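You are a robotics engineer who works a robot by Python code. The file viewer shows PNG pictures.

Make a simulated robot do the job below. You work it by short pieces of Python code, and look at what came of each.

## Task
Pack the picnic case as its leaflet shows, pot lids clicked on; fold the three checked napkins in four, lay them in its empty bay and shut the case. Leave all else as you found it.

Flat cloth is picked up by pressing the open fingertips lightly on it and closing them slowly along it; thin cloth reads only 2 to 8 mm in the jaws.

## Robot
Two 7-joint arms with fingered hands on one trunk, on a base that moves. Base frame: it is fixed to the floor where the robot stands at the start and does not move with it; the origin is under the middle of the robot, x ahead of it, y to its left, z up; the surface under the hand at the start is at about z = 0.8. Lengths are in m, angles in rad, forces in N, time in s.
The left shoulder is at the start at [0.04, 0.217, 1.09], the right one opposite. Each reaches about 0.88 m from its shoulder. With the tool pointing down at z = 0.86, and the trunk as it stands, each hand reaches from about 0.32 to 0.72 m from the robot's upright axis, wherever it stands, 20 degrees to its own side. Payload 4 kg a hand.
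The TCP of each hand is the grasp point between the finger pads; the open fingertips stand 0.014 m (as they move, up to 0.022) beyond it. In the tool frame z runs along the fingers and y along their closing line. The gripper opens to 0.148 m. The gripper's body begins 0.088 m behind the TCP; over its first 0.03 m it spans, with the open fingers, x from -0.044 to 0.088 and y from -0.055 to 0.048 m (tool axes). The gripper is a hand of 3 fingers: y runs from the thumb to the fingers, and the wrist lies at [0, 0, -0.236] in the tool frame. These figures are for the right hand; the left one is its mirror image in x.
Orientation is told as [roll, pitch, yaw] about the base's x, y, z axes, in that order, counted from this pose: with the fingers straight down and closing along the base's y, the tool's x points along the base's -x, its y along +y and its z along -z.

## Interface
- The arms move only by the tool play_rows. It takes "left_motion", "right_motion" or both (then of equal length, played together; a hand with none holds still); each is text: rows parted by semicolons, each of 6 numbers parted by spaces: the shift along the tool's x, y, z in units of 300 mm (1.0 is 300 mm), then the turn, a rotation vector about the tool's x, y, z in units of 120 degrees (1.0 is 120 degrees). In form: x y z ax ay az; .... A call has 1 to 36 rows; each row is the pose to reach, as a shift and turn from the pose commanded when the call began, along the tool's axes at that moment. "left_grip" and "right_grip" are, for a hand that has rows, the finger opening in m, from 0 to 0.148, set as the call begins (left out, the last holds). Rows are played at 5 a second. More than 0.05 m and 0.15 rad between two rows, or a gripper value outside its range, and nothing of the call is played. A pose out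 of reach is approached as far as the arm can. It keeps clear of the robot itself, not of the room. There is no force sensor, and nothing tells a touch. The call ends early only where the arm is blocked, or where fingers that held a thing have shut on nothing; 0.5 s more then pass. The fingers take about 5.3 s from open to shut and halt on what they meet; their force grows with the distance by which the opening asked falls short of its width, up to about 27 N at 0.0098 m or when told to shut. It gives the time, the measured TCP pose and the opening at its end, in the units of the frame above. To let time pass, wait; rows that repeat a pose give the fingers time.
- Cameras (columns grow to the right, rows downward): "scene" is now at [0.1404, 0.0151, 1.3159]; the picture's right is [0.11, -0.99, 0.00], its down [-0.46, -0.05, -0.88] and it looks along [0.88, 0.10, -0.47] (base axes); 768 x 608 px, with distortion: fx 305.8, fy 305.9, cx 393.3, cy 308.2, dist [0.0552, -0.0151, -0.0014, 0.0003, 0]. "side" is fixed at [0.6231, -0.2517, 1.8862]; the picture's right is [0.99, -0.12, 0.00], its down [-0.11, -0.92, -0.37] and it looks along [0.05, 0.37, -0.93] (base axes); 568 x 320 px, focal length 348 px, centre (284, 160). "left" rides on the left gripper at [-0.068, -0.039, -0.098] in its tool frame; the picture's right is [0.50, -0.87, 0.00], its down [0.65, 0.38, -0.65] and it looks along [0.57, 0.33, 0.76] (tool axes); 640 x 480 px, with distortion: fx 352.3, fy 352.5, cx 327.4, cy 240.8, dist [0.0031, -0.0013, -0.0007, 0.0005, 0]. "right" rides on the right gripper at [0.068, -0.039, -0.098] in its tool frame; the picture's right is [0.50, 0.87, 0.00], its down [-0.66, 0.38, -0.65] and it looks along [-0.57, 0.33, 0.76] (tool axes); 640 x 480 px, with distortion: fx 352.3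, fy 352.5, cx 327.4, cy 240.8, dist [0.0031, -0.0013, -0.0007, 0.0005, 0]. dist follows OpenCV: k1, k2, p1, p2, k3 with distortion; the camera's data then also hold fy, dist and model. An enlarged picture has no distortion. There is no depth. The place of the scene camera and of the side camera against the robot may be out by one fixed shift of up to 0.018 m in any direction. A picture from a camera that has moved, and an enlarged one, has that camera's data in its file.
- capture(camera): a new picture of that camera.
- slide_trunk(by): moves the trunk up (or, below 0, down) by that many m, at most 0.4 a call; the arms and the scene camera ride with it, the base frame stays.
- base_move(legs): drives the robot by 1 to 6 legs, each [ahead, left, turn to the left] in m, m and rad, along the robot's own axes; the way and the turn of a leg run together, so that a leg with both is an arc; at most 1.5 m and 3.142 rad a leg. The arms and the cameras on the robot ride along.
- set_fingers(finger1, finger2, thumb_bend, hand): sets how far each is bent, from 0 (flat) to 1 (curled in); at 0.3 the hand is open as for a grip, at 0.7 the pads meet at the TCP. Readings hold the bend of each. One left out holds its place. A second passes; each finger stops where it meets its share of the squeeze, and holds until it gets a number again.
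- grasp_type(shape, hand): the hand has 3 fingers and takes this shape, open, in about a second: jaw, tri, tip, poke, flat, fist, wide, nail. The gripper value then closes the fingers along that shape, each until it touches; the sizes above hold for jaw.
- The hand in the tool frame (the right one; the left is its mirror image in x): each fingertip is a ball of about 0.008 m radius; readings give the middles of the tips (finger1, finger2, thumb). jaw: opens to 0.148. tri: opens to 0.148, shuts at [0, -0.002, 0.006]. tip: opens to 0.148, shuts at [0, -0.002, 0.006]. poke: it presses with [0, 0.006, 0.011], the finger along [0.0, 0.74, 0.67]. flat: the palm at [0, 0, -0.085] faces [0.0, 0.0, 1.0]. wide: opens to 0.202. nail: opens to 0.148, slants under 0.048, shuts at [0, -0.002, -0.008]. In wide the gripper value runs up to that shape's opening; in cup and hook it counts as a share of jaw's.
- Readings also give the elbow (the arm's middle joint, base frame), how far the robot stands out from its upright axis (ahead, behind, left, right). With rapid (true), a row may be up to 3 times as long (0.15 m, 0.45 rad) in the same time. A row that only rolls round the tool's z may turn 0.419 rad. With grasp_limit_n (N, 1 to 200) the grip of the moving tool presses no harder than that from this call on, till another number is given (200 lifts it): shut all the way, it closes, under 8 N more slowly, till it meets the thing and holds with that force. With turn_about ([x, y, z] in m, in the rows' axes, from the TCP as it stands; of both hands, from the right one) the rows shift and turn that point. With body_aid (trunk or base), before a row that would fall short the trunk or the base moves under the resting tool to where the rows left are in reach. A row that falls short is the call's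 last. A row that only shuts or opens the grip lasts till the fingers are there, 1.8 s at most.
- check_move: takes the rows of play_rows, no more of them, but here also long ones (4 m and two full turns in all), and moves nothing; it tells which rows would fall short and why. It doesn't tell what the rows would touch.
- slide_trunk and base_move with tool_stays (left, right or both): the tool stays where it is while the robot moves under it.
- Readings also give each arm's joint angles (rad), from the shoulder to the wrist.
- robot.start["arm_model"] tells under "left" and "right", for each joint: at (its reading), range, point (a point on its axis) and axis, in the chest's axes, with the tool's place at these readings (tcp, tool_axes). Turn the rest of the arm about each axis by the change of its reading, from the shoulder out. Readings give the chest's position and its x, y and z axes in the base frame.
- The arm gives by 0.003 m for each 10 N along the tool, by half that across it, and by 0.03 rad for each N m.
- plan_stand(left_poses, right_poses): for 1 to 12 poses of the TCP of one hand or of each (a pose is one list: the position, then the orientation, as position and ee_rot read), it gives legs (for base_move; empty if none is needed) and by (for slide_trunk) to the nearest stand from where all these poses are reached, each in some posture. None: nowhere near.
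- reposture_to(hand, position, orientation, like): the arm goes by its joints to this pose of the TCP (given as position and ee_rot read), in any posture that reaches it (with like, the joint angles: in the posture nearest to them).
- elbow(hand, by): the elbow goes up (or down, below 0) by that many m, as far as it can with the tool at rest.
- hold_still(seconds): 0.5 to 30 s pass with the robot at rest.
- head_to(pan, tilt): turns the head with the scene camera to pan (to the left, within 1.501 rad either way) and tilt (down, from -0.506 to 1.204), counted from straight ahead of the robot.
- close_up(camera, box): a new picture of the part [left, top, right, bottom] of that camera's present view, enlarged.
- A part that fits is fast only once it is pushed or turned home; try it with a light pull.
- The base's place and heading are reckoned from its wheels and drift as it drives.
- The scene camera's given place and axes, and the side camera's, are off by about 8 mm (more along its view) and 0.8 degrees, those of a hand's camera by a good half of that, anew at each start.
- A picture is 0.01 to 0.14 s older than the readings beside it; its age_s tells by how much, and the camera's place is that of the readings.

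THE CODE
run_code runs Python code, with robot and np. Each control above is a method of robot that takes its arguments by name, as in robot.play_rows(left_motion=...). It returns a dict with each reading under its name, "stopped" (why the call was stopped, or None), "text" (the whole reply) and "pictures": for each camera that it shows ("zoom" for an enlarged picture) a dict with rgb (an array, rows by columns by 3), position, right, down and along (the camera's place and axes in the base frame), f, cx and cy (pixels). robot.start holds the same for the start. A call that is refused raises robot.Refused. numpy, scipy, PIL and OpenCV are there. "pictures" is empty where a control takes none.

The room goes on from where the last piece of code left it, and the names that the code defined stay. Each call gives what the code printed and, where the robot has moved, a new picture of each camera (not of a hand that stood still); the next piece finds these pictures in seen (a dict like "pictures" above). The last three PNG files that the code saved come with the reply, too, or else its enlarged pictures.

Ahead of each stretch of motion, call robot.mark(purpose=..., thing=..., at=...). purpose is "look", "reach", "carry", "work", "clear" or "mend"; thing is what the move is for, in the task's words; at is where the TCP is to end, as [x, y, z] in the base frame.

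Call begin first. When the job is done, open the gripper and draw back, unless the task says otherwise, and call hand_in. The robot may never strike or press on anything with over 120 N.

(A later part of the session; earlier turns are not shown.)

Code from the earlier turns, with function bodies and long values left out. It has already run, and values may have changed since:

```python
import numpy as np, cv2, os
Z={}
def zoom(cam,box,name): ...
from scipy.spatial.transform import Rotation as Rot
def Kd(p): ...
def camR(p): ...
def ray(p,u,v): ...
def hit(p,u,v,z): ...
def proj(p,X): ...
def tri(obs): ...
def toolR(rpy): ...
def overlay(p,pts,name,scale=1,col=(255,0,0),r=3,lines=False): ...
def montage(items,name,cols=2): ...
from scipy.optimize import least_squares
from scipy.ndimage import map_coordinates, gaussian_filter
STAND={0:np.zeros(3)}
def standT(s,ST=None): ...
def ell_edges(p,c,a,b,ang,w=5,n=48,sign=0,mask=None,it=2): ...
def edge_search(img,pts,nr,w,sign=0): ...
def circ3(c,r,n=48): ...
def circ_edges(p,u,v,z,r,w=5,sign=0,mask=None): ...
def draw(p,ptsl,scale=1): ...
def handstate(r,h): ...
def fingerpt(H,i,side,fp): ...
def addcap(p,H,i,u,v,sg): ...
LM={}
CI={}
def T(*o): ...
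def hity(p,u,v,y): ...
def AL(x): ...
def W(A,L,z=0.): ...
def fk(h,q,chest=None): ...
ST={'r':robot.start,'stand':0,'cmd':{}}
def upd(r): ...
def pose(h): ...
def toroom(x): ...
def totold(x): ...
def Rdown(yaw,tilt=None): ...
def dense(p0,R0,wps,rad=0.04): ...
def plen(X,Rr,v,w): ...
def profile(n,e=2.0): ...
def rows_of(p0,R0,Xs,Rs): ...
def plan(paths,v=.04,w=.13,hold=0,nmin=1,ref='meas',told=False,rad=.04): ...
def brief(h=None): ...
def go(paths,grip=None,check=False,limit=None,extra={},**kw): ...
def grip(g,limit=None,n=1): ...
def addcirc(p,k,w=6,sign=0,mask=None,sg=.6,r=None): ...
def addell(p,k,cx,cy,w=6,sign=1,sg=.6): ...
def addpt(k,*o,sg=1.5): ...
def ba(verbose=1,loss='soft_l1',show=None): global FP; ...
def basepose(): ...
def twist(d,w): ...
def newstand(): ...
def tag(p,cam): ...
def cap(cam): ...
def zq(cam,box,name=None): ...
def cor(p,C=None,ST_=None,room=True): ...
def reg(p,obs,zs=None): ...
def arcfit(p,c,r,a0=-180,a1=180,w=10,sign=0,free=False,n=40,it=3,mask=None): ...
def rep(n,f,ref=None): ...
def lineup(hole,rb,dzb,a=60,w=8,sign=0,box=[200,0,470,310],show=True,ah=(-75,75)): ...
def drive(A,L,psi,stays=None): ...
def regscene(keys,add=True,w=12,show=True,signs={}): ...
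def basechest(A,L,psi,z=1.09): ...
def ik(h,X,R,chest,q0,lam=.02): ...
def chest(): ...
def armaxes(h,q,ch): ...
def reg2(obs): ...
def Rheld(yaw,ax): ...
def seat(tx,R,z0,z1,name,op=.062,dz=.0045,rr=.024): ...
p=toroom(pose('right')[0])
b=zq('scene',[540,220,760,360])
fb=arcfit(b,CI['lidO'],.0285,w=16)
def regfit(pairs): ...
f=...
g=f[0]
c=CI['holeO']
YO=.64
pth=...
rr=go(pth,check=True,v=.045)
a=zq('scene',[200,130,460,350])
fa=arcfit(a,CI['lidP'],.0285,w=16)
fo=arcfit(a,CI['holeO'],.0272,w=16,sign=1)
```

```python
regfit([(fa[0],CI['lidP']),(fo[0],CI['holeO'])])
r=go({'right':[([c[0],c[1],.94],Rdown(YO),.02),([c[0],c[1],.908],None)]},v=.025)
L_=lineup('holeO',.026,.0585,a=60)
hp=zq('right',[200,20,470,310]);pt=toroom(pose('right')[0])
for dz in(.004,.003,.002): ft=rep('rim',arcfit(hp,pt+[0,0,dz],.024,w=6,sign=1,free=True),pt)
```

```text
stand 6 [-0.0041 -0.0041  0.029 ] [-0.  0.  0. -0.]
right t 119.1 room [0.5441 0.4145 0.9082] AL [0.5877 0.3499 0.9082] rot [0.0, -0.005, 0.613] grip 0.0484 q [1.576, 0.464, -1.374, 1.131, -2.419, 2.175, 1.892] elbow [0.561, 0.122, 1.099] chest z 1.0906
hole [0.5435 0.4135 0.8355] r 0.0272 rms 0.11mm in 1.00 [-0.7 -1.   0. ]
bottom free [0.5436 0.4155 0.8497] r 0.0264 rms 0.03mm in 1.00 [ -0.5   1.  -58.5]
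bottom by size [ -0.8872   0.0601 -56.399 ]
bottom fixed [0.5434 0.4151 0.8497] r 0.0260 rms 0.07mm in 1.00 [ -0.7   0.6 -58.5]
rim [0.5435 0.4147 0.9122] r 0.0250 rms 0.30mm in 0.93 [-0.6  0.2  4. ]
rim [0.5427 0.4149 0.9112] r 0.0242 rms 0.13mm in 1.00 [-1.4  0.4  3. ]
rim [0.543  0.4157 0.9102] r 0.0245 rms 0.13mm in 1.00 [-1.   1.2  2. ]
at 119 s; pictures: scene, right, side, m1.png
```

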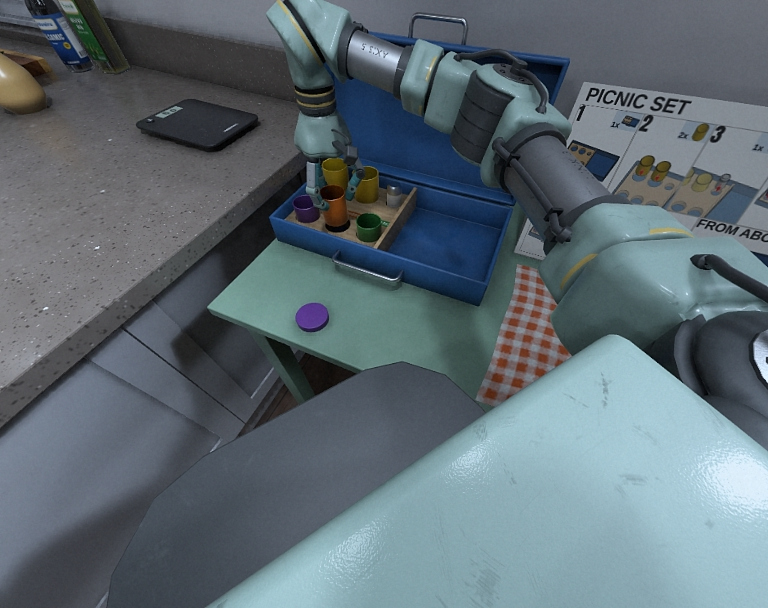

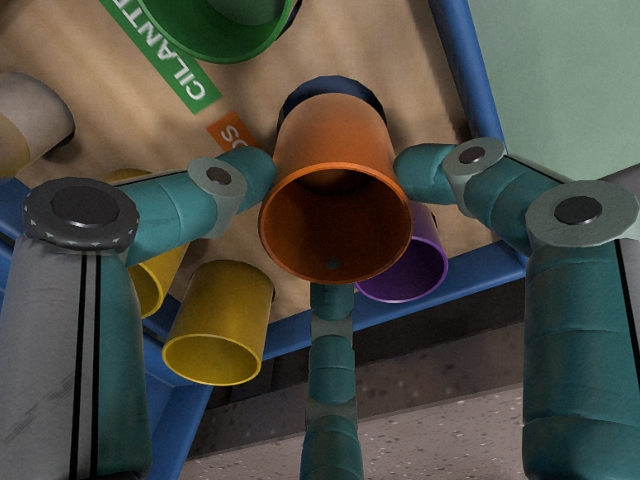

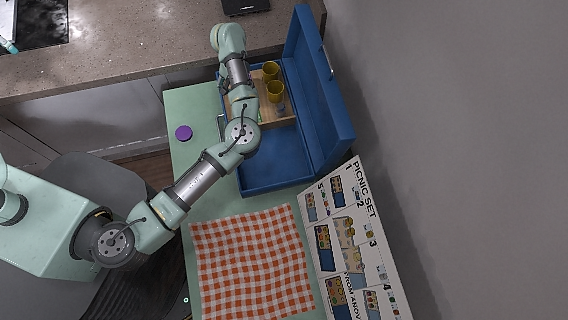

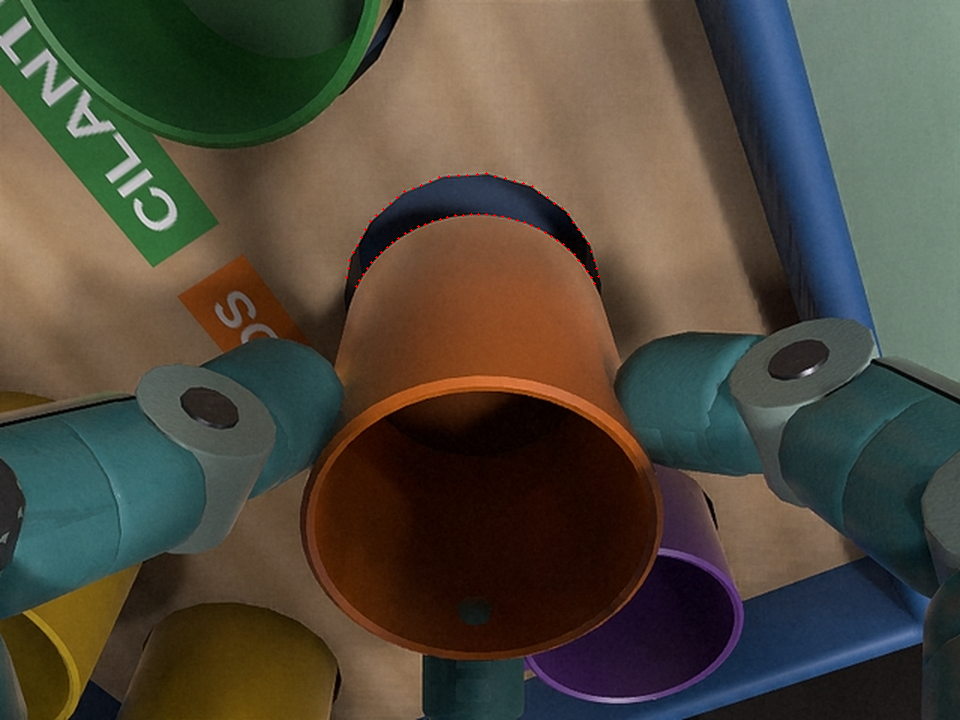

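```python
tx=L_[0][:2]-np.array([-.0008,.0003])
ok=seat(tx,Rdown(YO),.902,.8662,'orange pot',dz=.0035)
hp=zq('right',[200,20,470,310]);pt=toroom(pose('right')[0])
ft=rep('orange rim',arcfit(hp,np.r_[CI['holeO'][:2],.869],.024,w=8,sign=1,free=True),CI['holeO'])
g=CI['lidG'];p=toroom(pose('right')[0])
pthG={'right':[([p[0],p[1],.93],None,.03),(W(.63,-.05,.94),Rdown(.3),.2),(W(.61,-.4,.93),Rdown(0),.15),([g[0],g[1],.90],Rdown(-.1),.03),([g[0],g[1],.85],None)]}
go({'right':pthG['right']+[([g[0],g[1],.8135],None)]},check=True,v=.045)
```

```text
right t 121.1 room [0.5447 0.4129 0.8659] AL [0.5882 0.3483 0.8659] rot [0.002, 0.003, 0.613] grip 0.0484 q [1.494, 0.471, -1.356, 1.141, -2.428, 2.105, 1.927] elbow [0.563, 0.12, 1.072] chest z 1.0906
rim [0.5433 0.4129 0.8694] r 0.0240 rms 0.08mm in 1.00 [-1.5 -0.   3.5]
right t 122.3 room [0.5442 0.413  0.8658] AL [0.5877 0.3484 0.8658] rot [0.002, 0.003, 0.613] grip 0.0623 q [1.494, 0.471, -1.356, 1.143, -2.428, 2.105, 1.929] elbow [0.562, 0.12, 1.072] chest z 1.0906
right tips [[0.0348, 0.0186, 0.0058], [-0.0336, 0.0193, 0.005], [0.0006, -0.0394, 0.0063]] bend [0.53, 0.54, 0.53]
orange rim [0.5428 0.4141 0.869 ] r 0.0247 rms 0.35mm in 1.00 [-1.4 -0.4 33.5]
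28 rows: every row is in reach
right fingertips at the last pose, as now bent (base frame): [[0.605, -0.576, 0.809], [0.672, -0.585, 0.81], [0.632, -0.638, 0.81]]
at 122 s; pictures: scene, right, side, 170_zoom.png, 172_zoom.png
```

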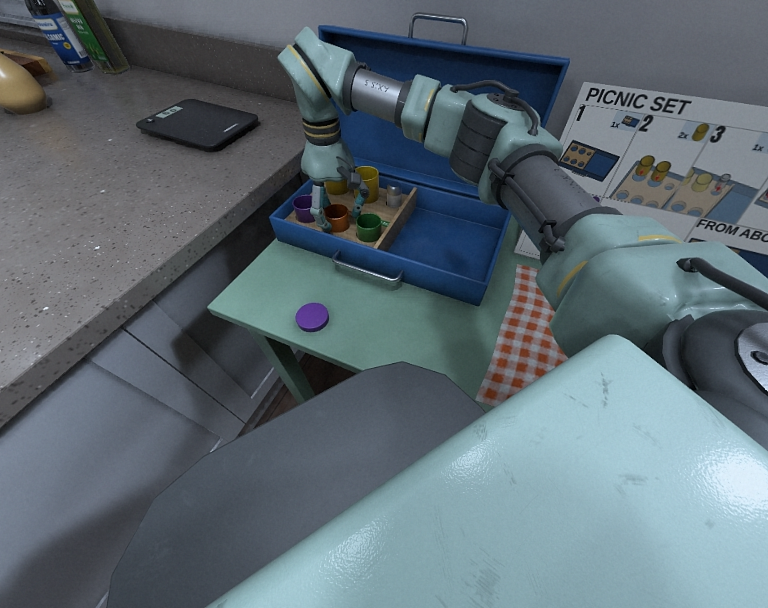

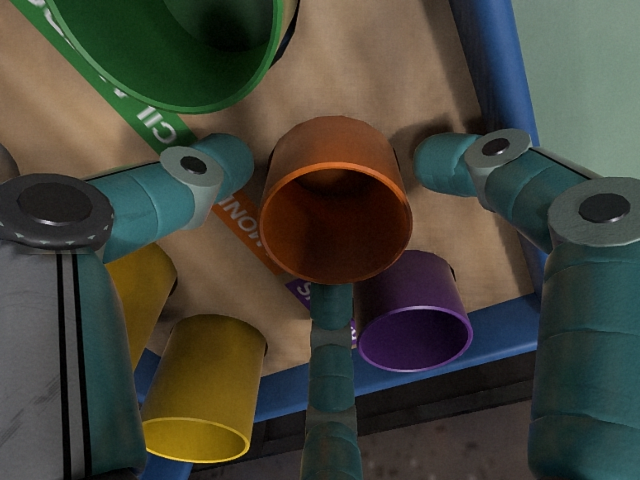

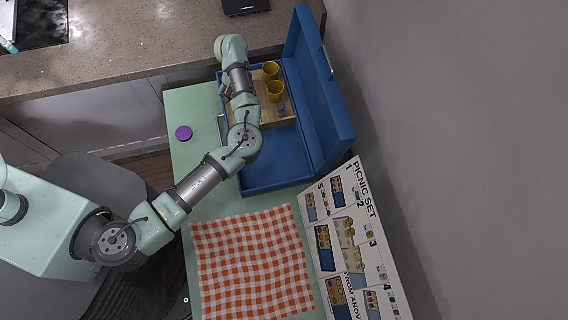

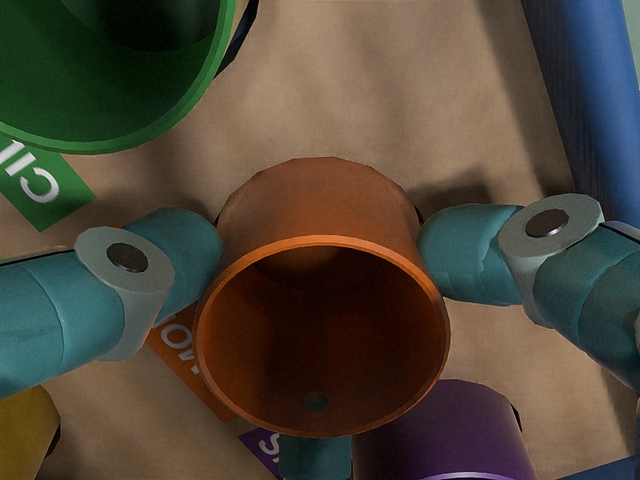

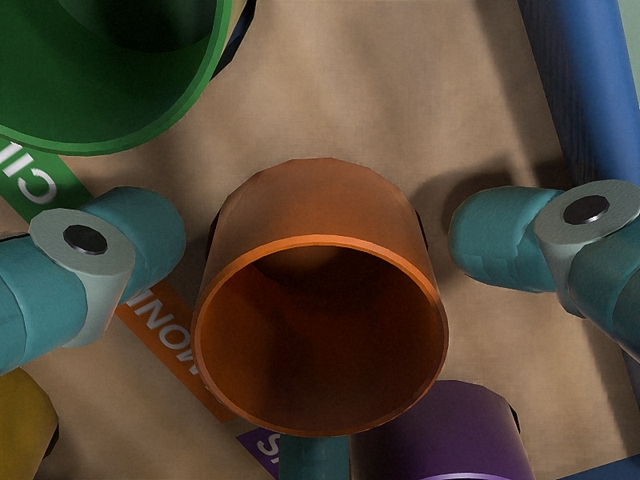

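```python
RIM={}
a=zq('right',[20,0,320,150]);b=zq('right',[340,280,490,390])
RIM['G']=rep('green rim',arcfit(a,np.r_[CI['holeG'][:2],.869],.024,w=10,sign=1,free=True,n=80),CI['holeG'])
RIM['P']=rep('purple rim',arcfit(b,np.r_[CI['holeP'][:2],.869],.024,w=16,sign=1,free=True),CI['holeP'])
RIM['O']=rep('orange rim',arcfit(hp,np.r_[.5433,.4129,.869],.024,w=4,sign=1,free=True),CI['holeO'])
montage([draw(a,[RIM['G'][2]]),draw(b,[RIM['P'][2]])],'m2.png')
robot.mark(purpose='reach',thing='green pot lid',at=[float(g[0]),float(g[1]),.8135])
r=go(pthG,v=.045,grip={'right':.072})
hp=zq('right',[200,20,470,290])
def lidfit(hp,g):
    f=rep('lid far edge',arcfit(hp,np.r_[g[:2],.8108],.0285,100,260,w=20),g)
    f2=rep('lid foot',arcfit(hp,np.r_[f[0][:2],.8],.0285,-70,70,w=8),g)
    f3=rep('lid far free',arcfit(hp,f[0],.0285,90,270,w=4,free=True),g)
    f4=rep('lid foot free',arcfit(hp,f2[0],.0285,-80,80,w=4,free=True),g)
    draw(hp,[f[2],f2[2]],1.5).save('m1.png');return f,f2
f,f2=lidfit(hp,g)
```

```text
green rim [0.5529 0.3399 0.869 ] r 0.0238 rms 0.21mm in 1.00 [-0.2 -0.3 33.6]
purple rim [0.5348 0.4877 0.869 ] r 0.0241 rms 0.04mm in 1.00 [-0.4 -1.  33.3]
orange rim [0.5431 0.4132 0.869 ] r 0.0240 rms 0.08mm in 1.00 [-1.1 -1.3 33.5]
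right t 129.0 room [ 0.6499 -0.585   0.8515] AL [ 0.5791 -0.6551  0.8515] rot [-0.002, -0.002, -0.134] grip 0.072 q [1.557, 2.306, -1.609, 0.773, -2.126, 1.869, 0.611] elbow [0.406, -0.44, 1.095] chest z 1.0924
lid far edge [ 0.653  -0.5834  0.8108] r 0.0285 rms 0.12mm in 1.00 [-0.   1.4  0. ]
lid foot [ 0.6516 -0.584   0.8   ] r 0.0285 rms 0.19mm in 1.00 [ -1.4   0.8 -10.8]
lid far free [ 0.6527 -0.5835  0.8108] r 0.0288 rms 0.10mm in 1.00 [-0.3  1.3  0. ]
lid foot free [ 0.6517 -0.584   0.8   ] r 0.0286 rms 0.25mm in 1.00 [ -1.3   0.8 -10.8]
at 129 s; pictures: scene, right, side, m2.png, m1.png
```

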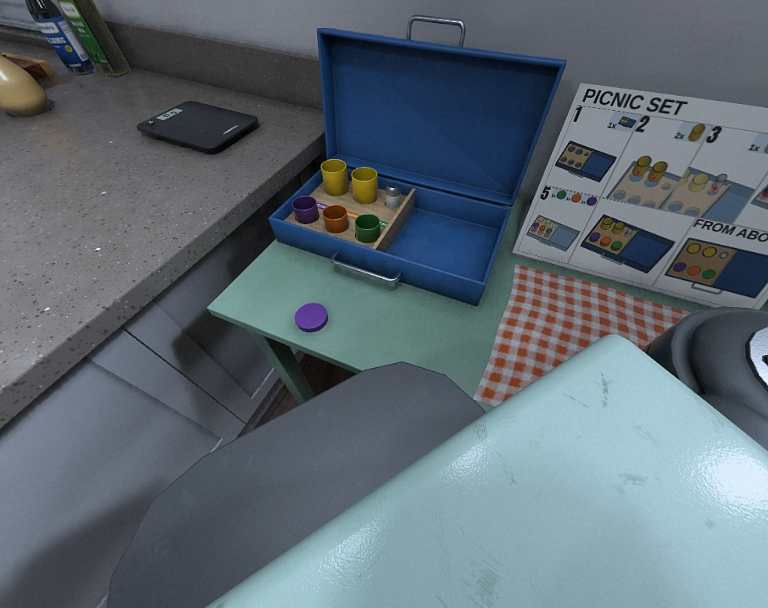

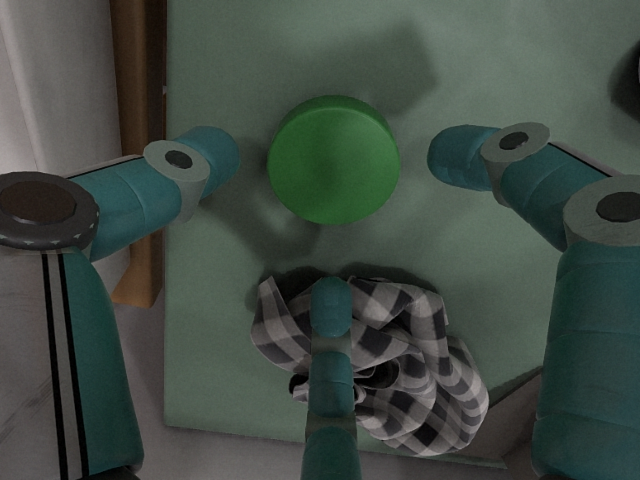

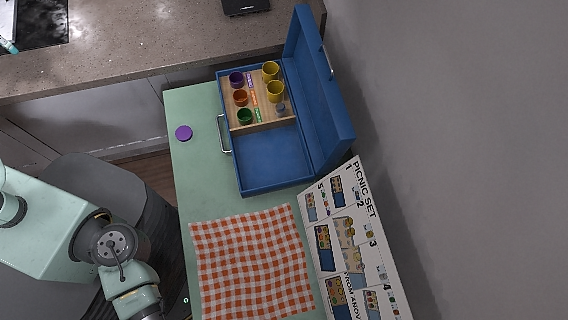

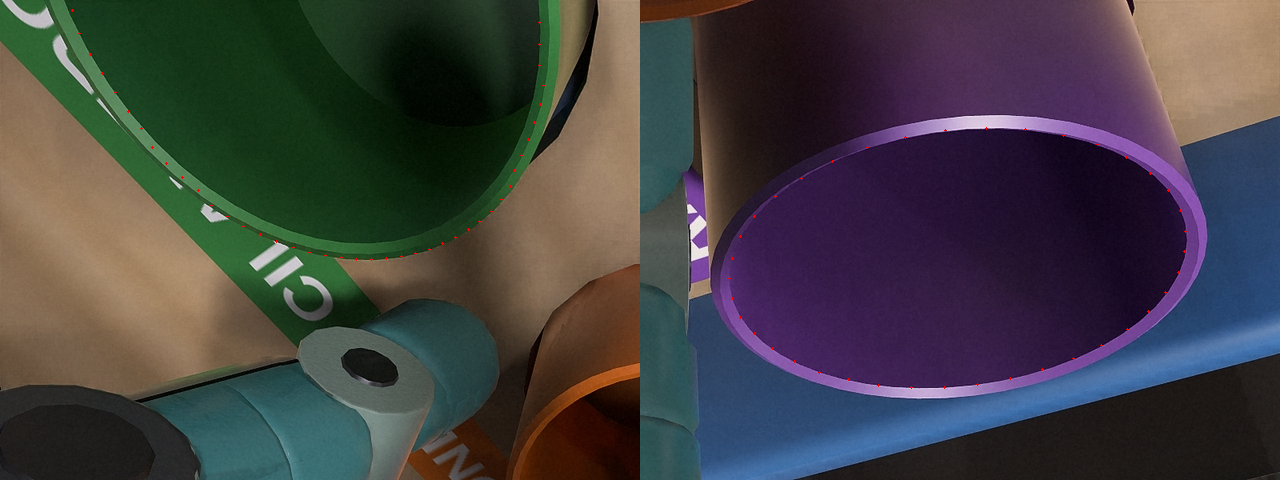

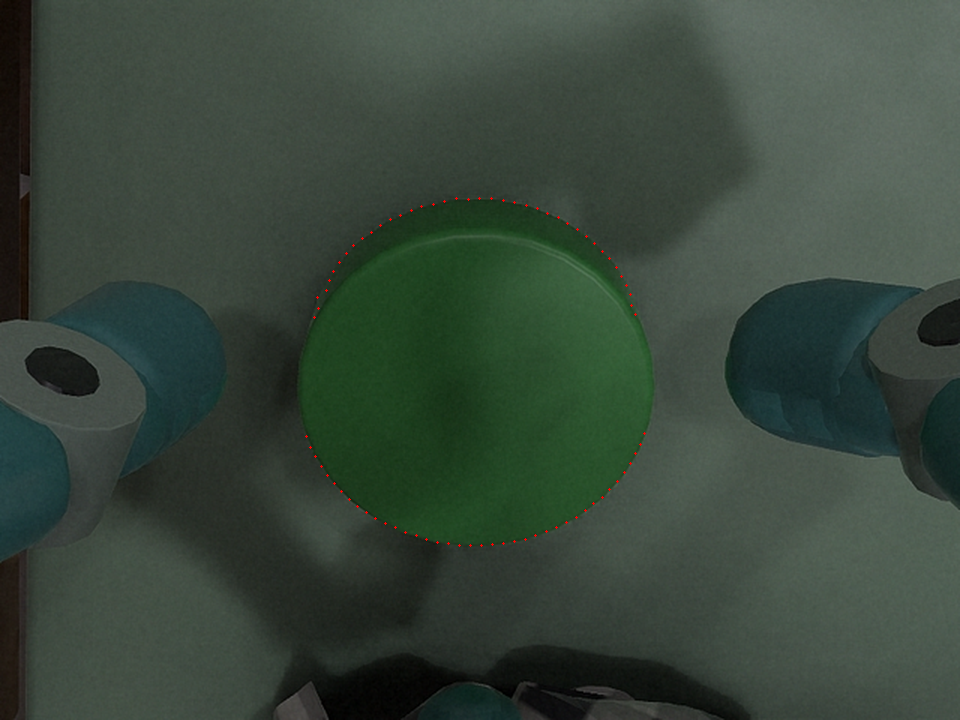

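```python
g=np.array([.6523,-.5837])
r=go({'right':[([g[0],g[1],.835],Rdown(-.1)),([g[0],g[1],.814],None)]},v=.011)
r=grip({'right':0.045},limit=10,n=2)
hp=zq('right',[200,100,470,320],'lidheld0')
```

```text
right t 130.6 room [ 0.6515 -0.5839  0.815 ] AL [ 0.5808 -0.6542  0.815 ] rot [-0.002, 0.0, -0.127] grip 0.072 q [1.649, 2.297, -1.682, 0.754, -2.135, 1.806, 0.627] elbow [0.409, -0.438, 1.073] chest z 1.0924
right t 131.6 room [ 0.6523 -0.5838  0.8148] AL [ 0.5816 -0.6542  0.8148] rot [0.0, 0.0, -0.126] grip 0.054 q [1.651, 2.292, -1.682, 0.747, -2.135, 1.806, 0.623] elbow [0.411, -0.437, 1.072] chest z 1.0924
right tips [[0.0296, 0.0166, 0.0067], [-0.0297, 0.0163, 0.0054], [0.0005, -0.0338, 0.0046]] bend [0.56, 0.56, 0.56]
at 132 s; pictures: scene, right, side, 182_zoom.png
```

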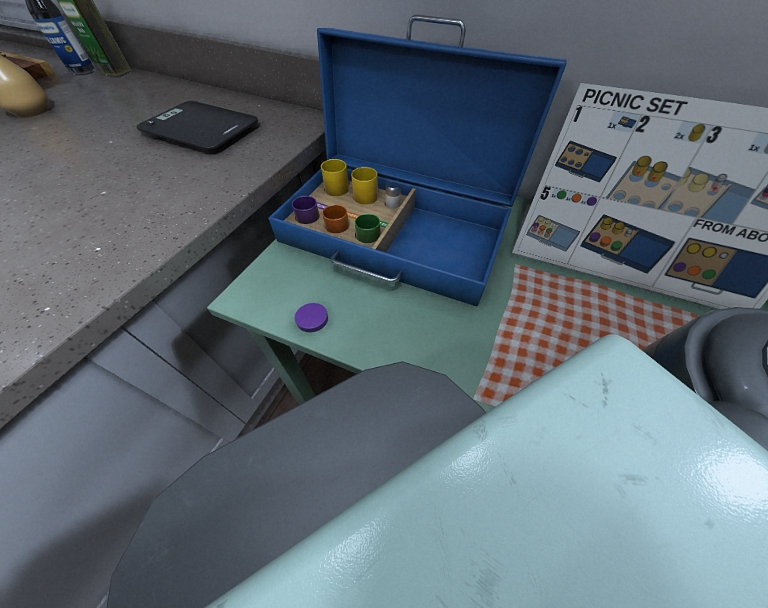

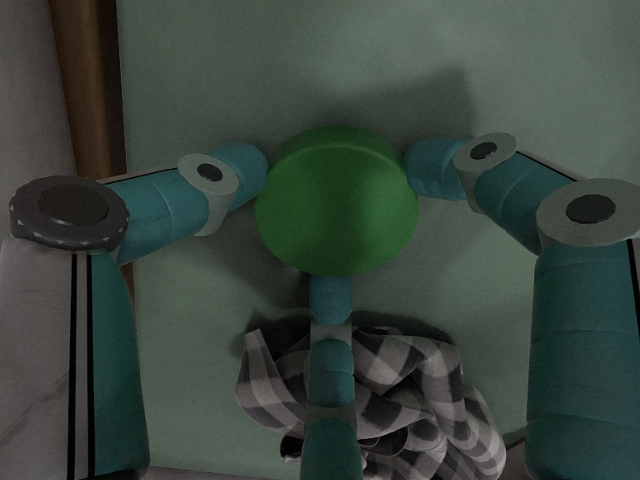

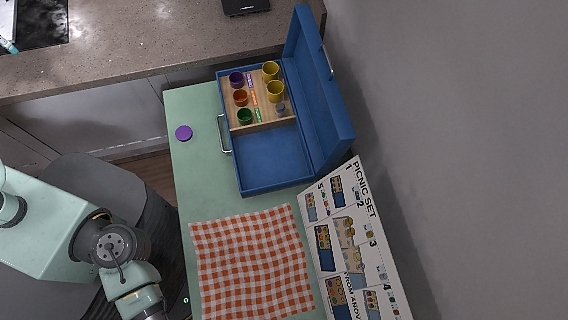

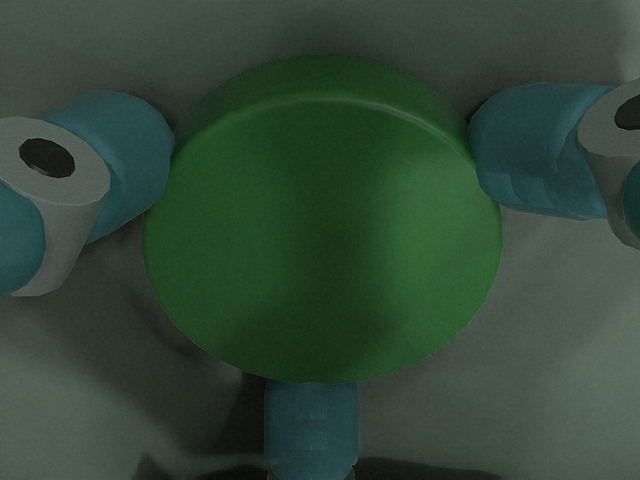

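```python
c=RIM['G'][0];YL=.72
robot.mark(purpose='carry',thing='green pot lid',at=[float(c[0]),float(c[1]),.877])
pth={'right':[([g[0],g[1],.90],None,.04),(W(.61,-.4,.925),Rdown(.1),.15),(W(.62,-.05,.93),Rdown(.45),.2),([c[0],c[1],.93],Rdown(YL),.025),([c[0],c[1],.899],None)]}
r=go(pth,v=.042)
def lidline(key,h='right'):
    hp=zq(h,[200,60,470,320]);pt=toroom(pose(h)[0])
    f=rep('lid far edge',arcfit(hp,pt-[0,0,.004],.029,100,260,w=10),pt)
    f2=rep('lid foot',arcfit(hp,pt-[0,0,.0148],.029,-50,50,w=10),pt)
    rep('lid far free',arcfit(hp,f[0],.029,80,280,w=4,free=True),pt)
    rep('lid foot free',arcfit(hp,f2[0],.029,-50,50,w=4,free=True),pt)
    f3=rep('pot outer',arcfit(hp,RIM[key][0],.026,-45,45,w=5),RIM[key][0])
    draw(hp,[f[2],f2[2],f3[2]],1.5).save('m1.png');return f[0]-pt,f2[0]-pt,f3[0]
L_=lidline('G')
```

```text
right t 138.2 room [0.5538 0.3403 0.8994] AL [0.589  0.2751 0.8994] rot [0.004, -0.002, 0.686] grip 0.0545 q [1.536, 0.691, -1.356, 1.482, -2.384, 2.182, 1.936] elbow [0.604, 0.051, 1.087] chest z 1.0907
lid far edge [0.5522 0.3407 0.8954] r 0.0290 rms 0.15mm in 1.00 [-1.6  0.4 -4. ]
lid foot [0.552  0.34   0.8846] r 0.0290 rms 0.08mm in 1.00 [ -1.8  -0.3 -14.8]
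lid far free [0.5522 0.3408 0.8954] r 0.0289 rms 0.17mm in 1.00 [-1.6  0.5 -4. ]
lid foot free [0.5519 0.3397 0.8846] r 0.0287 rms 0.09mm in 1.00 [ -1.9  -0.7 -14.8]
pot outer [0.553  0.3393 0.869 ] r 0.0260 rms 0.30mm in 1.00 [ 0.1 -0.6  0. ]
at 138 s; pictures: scene, right, side, m1.png
```

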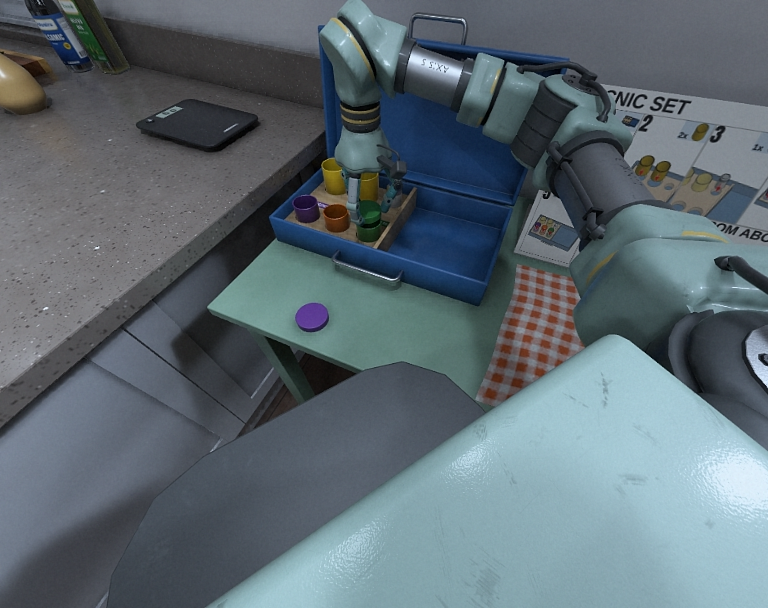

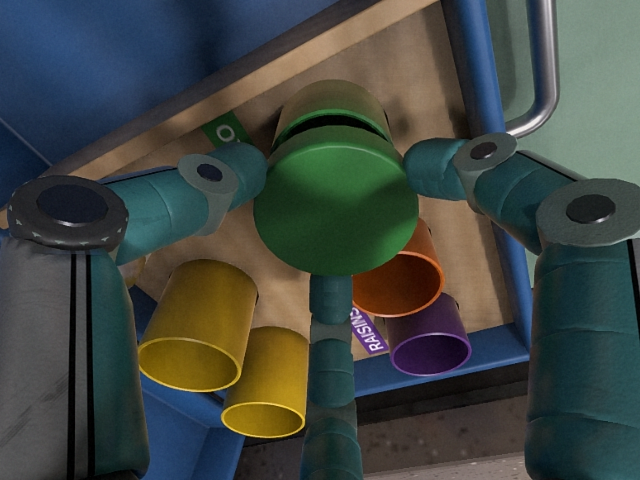

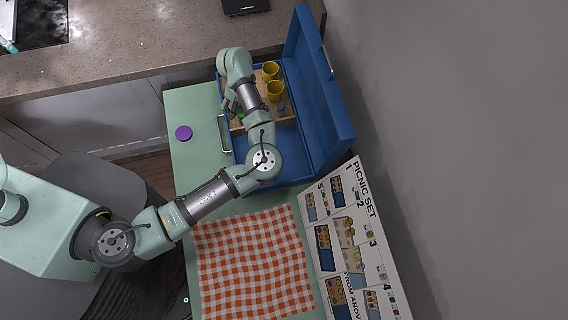

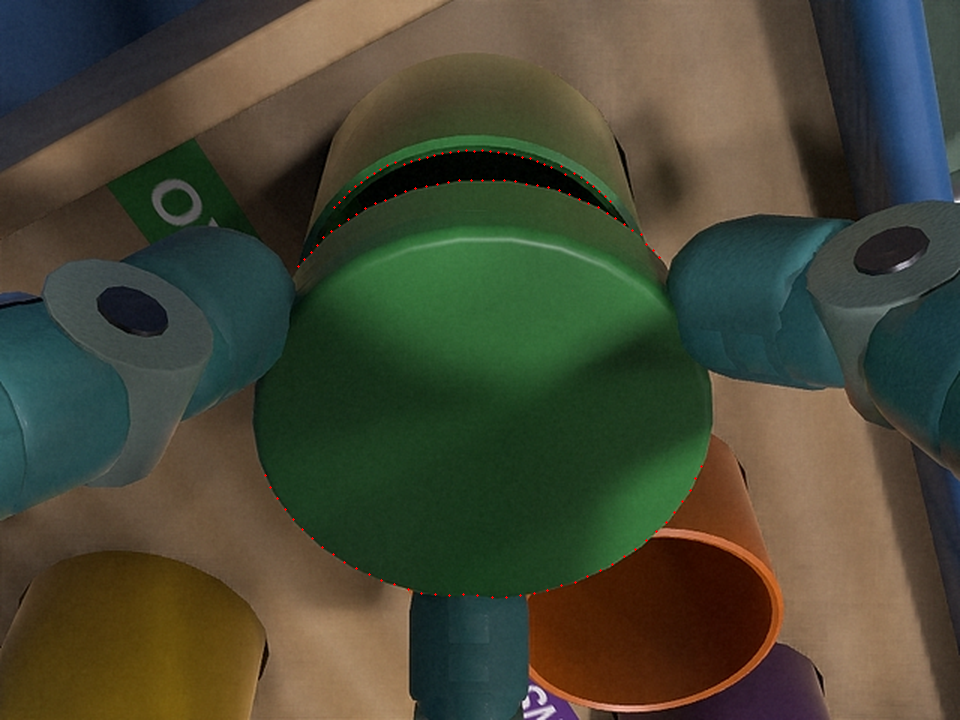

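```python
hp=zq('right',[200,60,470,320])
fi=rep('pot inner',arcfit(hp,[.5524,.3376,.869],.024,-45,45,w=4,sign=1),RIM['G'][0])
fo=rep('pot outer',arcfit(hp,fi[0]-[0,0,.0005],.026,-50,50,w=3),RIM['G'][0])
s=zq('scene',[330,180,410,250]);fs=rep('scene pot',arcfit(s,fi[0],.024,-60,60,w=5,sign=1),fi[0])
montage([draw(hp,[fi[2],fo[2]]),draw(s,[fs[2]])],'m1.png')
```

```text
pot inner [0.5521 0.3376 0.869 ] r 0.0240 rms 0.03mm in 1.00 [-0.8 -2.3  0. ]
pot outer [0.5521 0.3376 0.8685] r 0.0260 rms 0.04mm in 1.00 [-0.8 -2.2 -0.5]
scene pot [0.5527 0.3382 0.869 ] r 0.0240 rms 0.18mm in 1.00 [0.6 0.7 0. ]
at 138 s; pictures: m1.png
```

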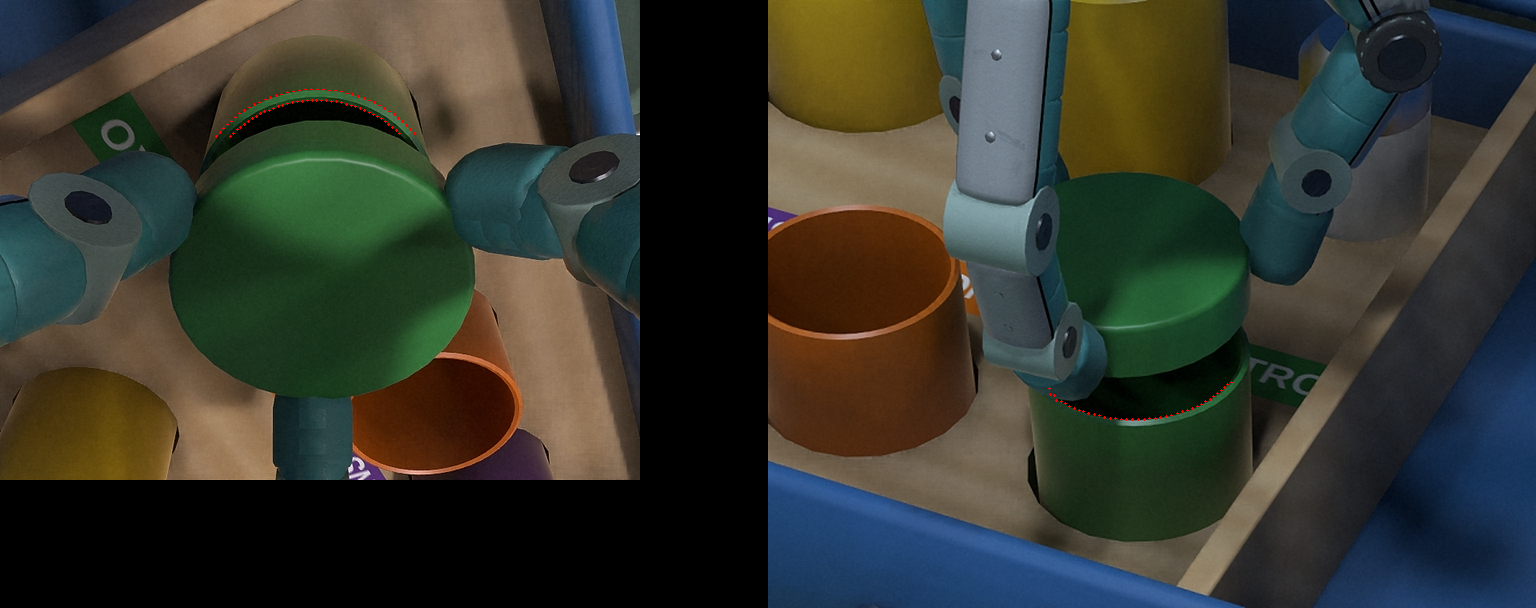

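```python
tx=np.array([.5538,.3376]);CG=np.array([.5521,.3376])
r=go({'right':[([*tx,.891],Rdown(YL)),([*tx,.877],None)]},v=.005,rad=.003)
def lidz(cxy,h='right',zs=None,name='m1.png'):
    """height of the lid from the hand camera: far top edge and near foot edge about a known centre"""
    hp=zq(h,[200,40,470,320]);pt=toroom(pose(h)[0]);cp=cor(hp)['position']
    z0=zs or pt[2]-.004
    f=arcfit(hp,np.r_[cxy,z0],.029,90,270,w=14,free=True);t3=cp+(f[0]-cp)*.0289/f[1]
    f2=arcfit(hp,np.r_[t3[:2],t3[2]-.0108],.029,-50,50,w=5)
    print('lid top edge by size',t3,'rel centre',((t3[:2]-cxy)*1e3).round(1),'rel tcp',((t3-pt)*1e3).round(1),'foot',((f2[0][:2]-cxy)*1e3).round(1),'in',f[4],f2[4])
    uv=proj(cor(cap('scene')),np.r_[cxy,.87])[0];s=zq('scene',[uv[0]-32,uv[1]-25,uv[0]+32,uv[1]+25])
    montage([draw(hp,[f[2],f2[2]]),s['rgb']],name);return t3
t3=lidz(CG)
```

```text
right t 140.0 room [0.5532 0.3373 0.8799] AL [0.588  0.2722 0.8799] rot [-0.005, -0.005, 0.695] grip 0.0547 q [1.496, 0.696, -1.356, 1.501, -2.396, 2.15, 1.955] elbow [0.604, 0.048, 1.075] chest z 1.0907
lid top edge by size [0.5538 0.3416 0.8756] rel centre [1.7 4. ] rel tcp [ 0.6  4.3 -4.3] foot [1.  4.3] in 1.0 1.0
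at 140 s; pictures: scene, right, side, m1.png
```

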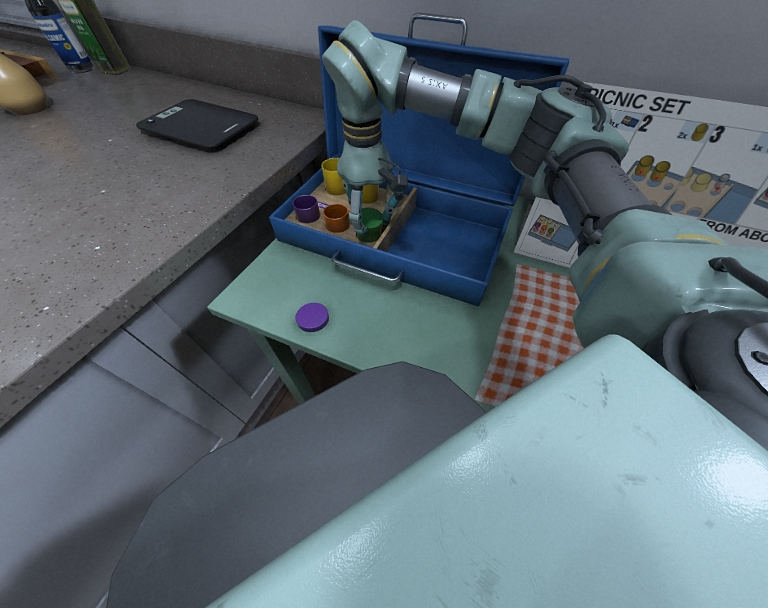

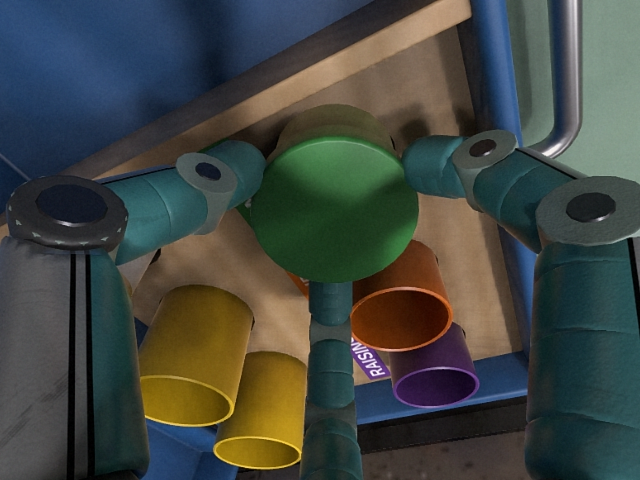

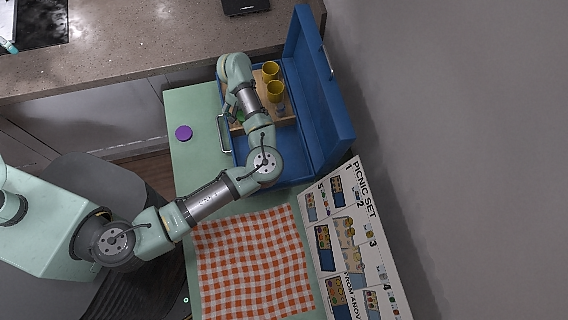

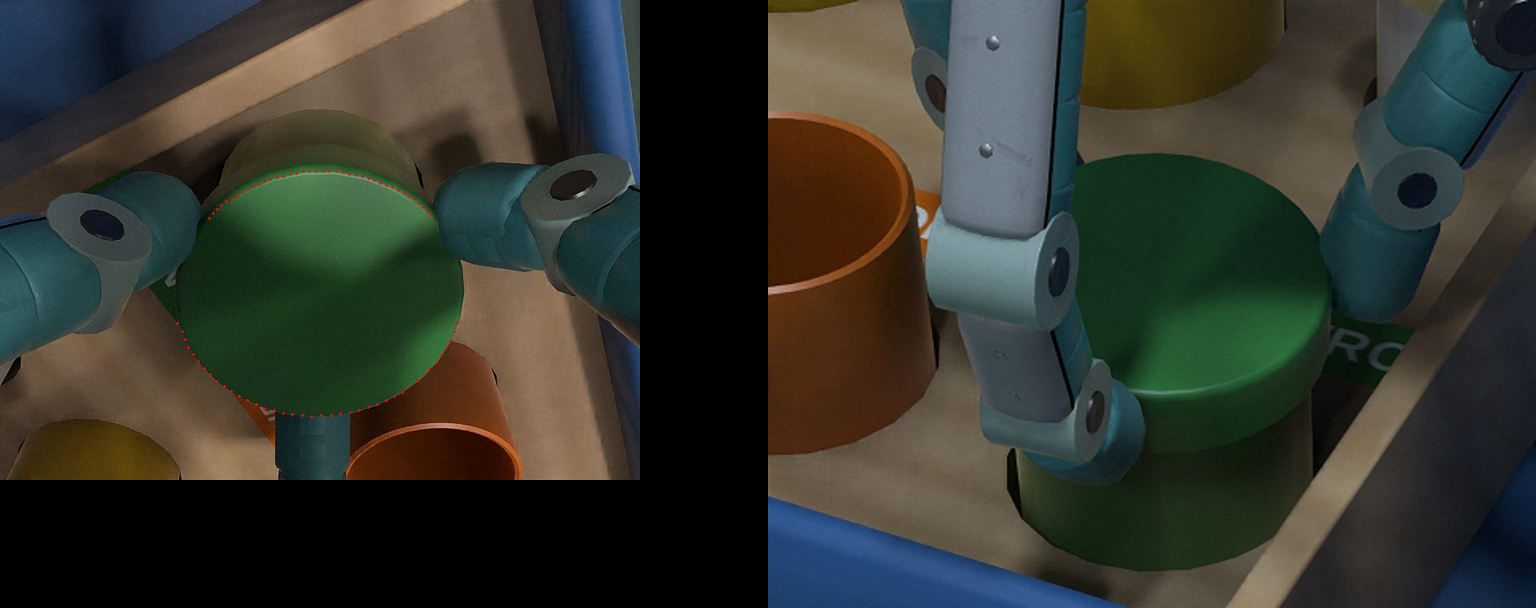

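```python
far=W(np.cos(np.radians(65)),np.sin(np.radians(65)))[:2]
robot.mark(purpose='mend',thing='green pot lid',at=[.5545,.3394,.876])
t2=tx+.002*far
r=go({'right':[([*tx,.8812],Rdown(YL),0),([*t2,.8812],None,0),([*t2,.8765],None)]},v=.002,ref='cmd')
t3=lidz(CG)
```

```text
right t 141.7 room [0.5541 0.3388 0.88  ] AL [0.589  0.2736 0.88  ] rot [-0.005, -0.005, 0.695] grip 0.0549 q [1.497, 0.693, -1.358, 1.491, -2.396, 2.15, 1.95] elbow [0.604, 0.05, 1.076] chest z 1.0907
lid top edge by size [0.5548 0.3434 0.8761] rel centre [2.7 5.8] rel tcp [ 0.7  4.5 -3.9] foot [2.1 6.8] in 0.95 1.0
at 142 s; pictures: scene, side, m1.png
```

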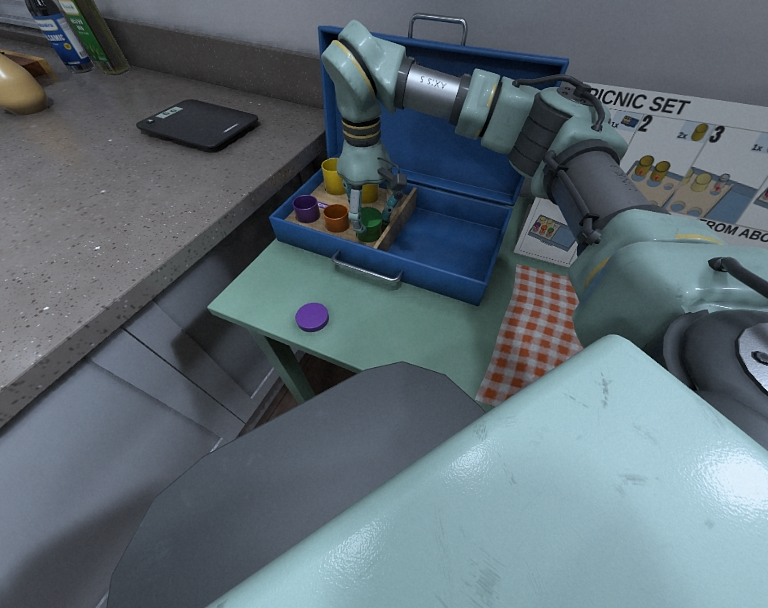

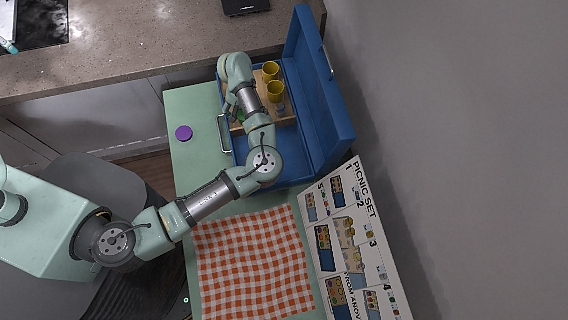

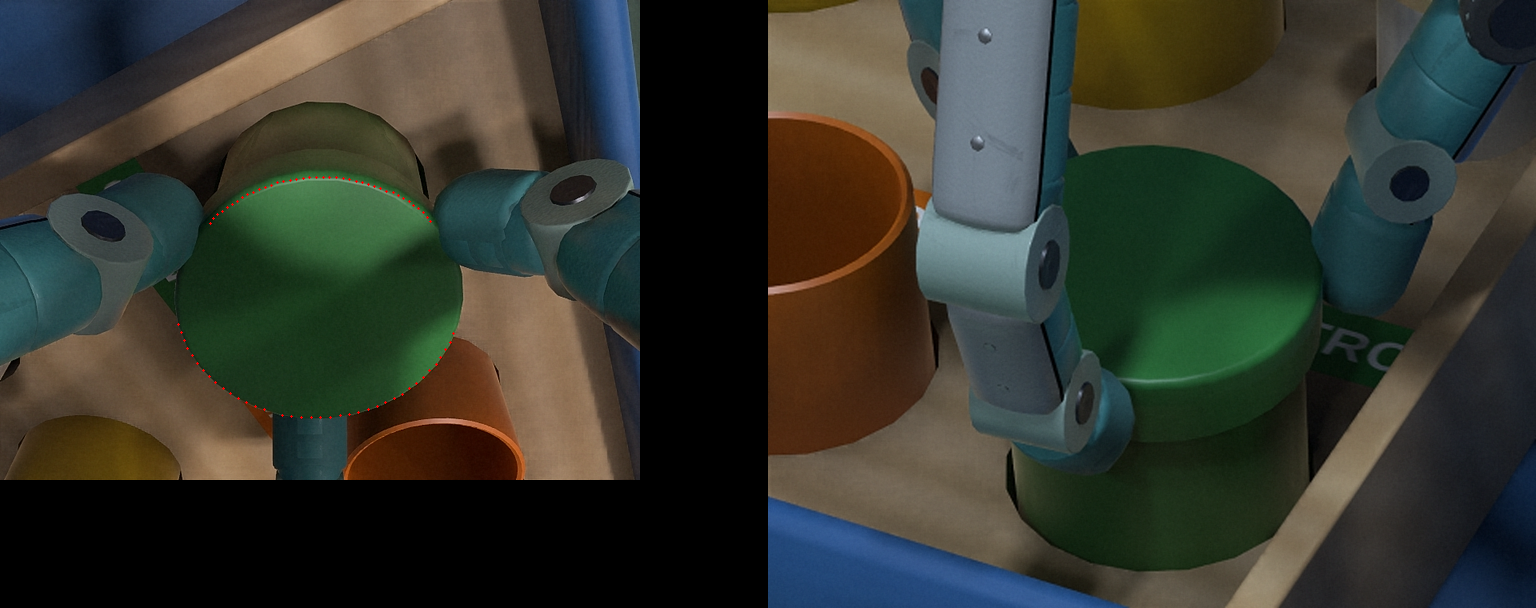

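```python
def cyl_pts(x,r,h,t):
    R=Rot.from_rotvec([x[3],x[4],0]).as_matrix();return x[:3]+(np.stack([r*np.cos(t),r*np.sin(t),h+0*t],1))@R.T
def lidpose(x0,views,w=8,its=3,R_=.029,H_=.0108,name='m1.png',dcam={}):
    """x: centre of the bottom edge, tilts. views: (picture,[(level 0/1,a0,a1)])"""
    x=np.array(x0,float);Q=[]
    for p,_ in views:
        q=cor(p);q['position']=q['position']+dcam.get(p['cam'],0);Q.append(q)
    for it in range(its):
        obs=[]
        for (p,arcs),q in zip(views,Q):
            img=gaussian_filter(p['rgb'].astype(float),(1,1,0));b=np.arctan2(*(q['position']-x[:3])[[1,0]])
            for lv,a0,a1 in arcs:
                t=b+np.radians(np.linspace(a0,a1,20));pts=proj(q,cyl_pts(x,R_,lv*H_,t));tg=proj(q,cyl_pts(x,R_,lv*H_,t+.01))-pts
                nr=np.c_[tg[:,1],-tg[:,0]];nr/=np.linalg.norm(nr,axis=1)[:,None]
                obs.append((q,lv,t,nr,edge_search(img,pts,nr,w),np.linalg.norm(q['position']-x[:3])/p['f'],p))
        f=lambda x:np.concatenate([((proj(q,cyl_pts(x,R_,lv*H_,t))-e)*nr).sum(1)*sc_/.0003 for q,lv,t,nr,e,sc_,p in obs])
        s=least_squares(f,x,loss='cauchy',x_scale=[.001]*3+[.02]*2);x=s.x;w=max(3,w*.6)
    print('lid bottom centre',x[:3],'tilt',x[3:],'= %.1f deg'%np.degrees(np.hypot(*x[3:])),'med res mm',np.median(np.abs(s.fun))*.3)
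    montage([draw(p,[o[4] for o in obs if o[6] is p]) for p,_ in views],name);return x
hp=zq('right',[200,40,470,320]);uv=proj(cor(cap('scene')),np.r_[CG,.87])[0];s=zq('scene',[uv[0]-32,uv[1]-25,uv[0]+32,uv[1]+25])
x=lidpose([.5526,.339,.867,.07,-.02],[(hp,[(1,95,160),(1,200,265),(0,-45,45)]),(s,[(1,130,210),(0,-5,70)])],dcam={'scene':np.array([-.0007,-.0009,0])})
print(ST['r']['right_fingertips'])
```

```text
lid bottom centre [0.5534 0.3394 0.867 ] tilt [ 0.1243 -0.0695] = 8.2 deg med res mm 0.07260416109112554
[[0.0303, 0.0169, 0.0053], [-0.03, 0.0163, 0.0049], [0.0001, -0.0339, 0.0046]]
at 142 s; pictures: m1.png
```

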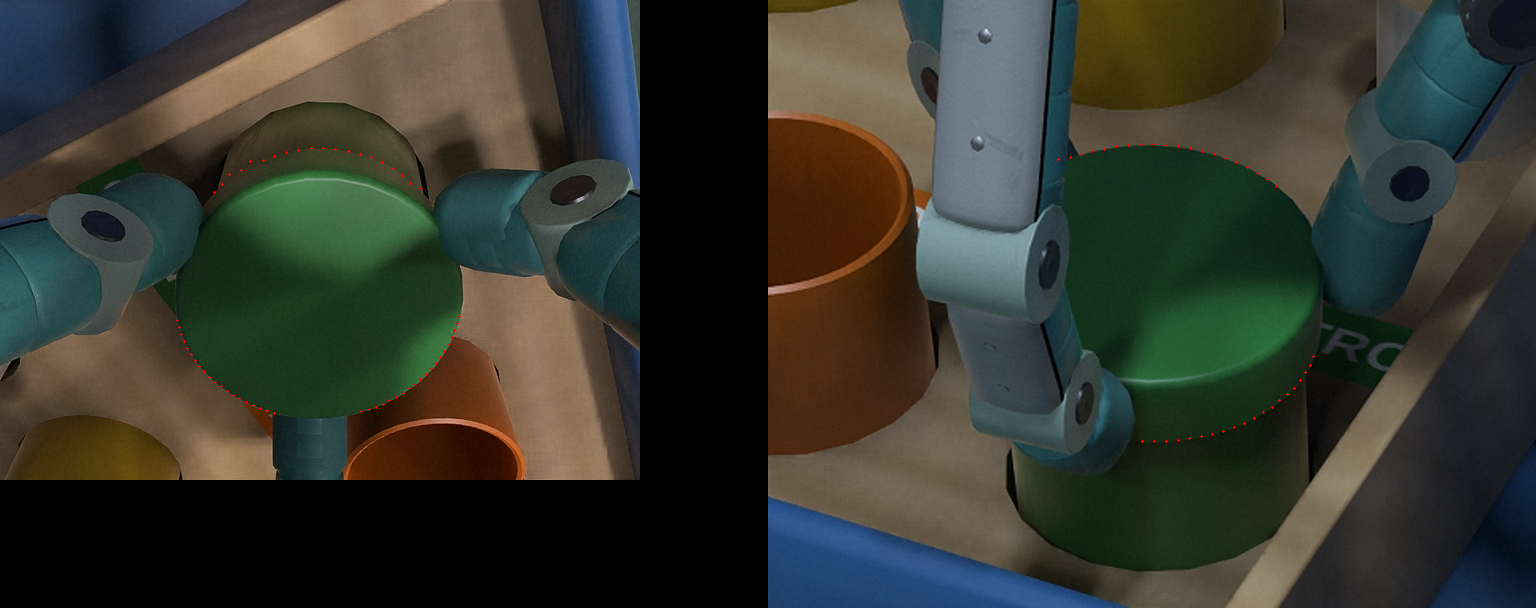

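```python
r=go({'right':[([*t2,.881],Rdown(YL),0)]},v=.002,ref='cmd',grip={'right':.066},hold=2)
def look_lid(x0,cxy,h='right',sa=[(1,130,210),(0,-5,70)],ha=[(1,95,160),(1,200,265),(0,-45,45)],w=14):
    hp=zq(h,[200,40,470,320]);uv=proj(cor(cap('scene')),np.r_[cxy,.87])[0];s=zq('scene',[uv[0]-32,uv[1]-25,uv[0]+32,uv[1]+25])
    return lidpose(x0,[(hp,ha),(s,sa)],w=w,its=4,dcam={'scene':DSC})
DSC=np.array([-.0007,-.0009,0])
x=look_lid([.553,.339,.866,.04,-.02],CG)
```

```text
right t 143.8 room [0.5546 0.3384 0.8809] AL [0.5895 0.2731 0.8809] rot [-0.005, 0.0, 0.695] grip 0.0655 q [1.501, 0.693, -1.36, 1.487, -2.391, 2.154, 1.944] elbow [0.604, 0.05, 1.0771] chest z 1.0907
lid bottom centre [0.5533 0.3384 0.8631] tilt [ 0.0427 -0.0103] = 2.5 deg med res mm 0.11106813059706314
at 144 s; pictures: scene, right, side, m1.png
```

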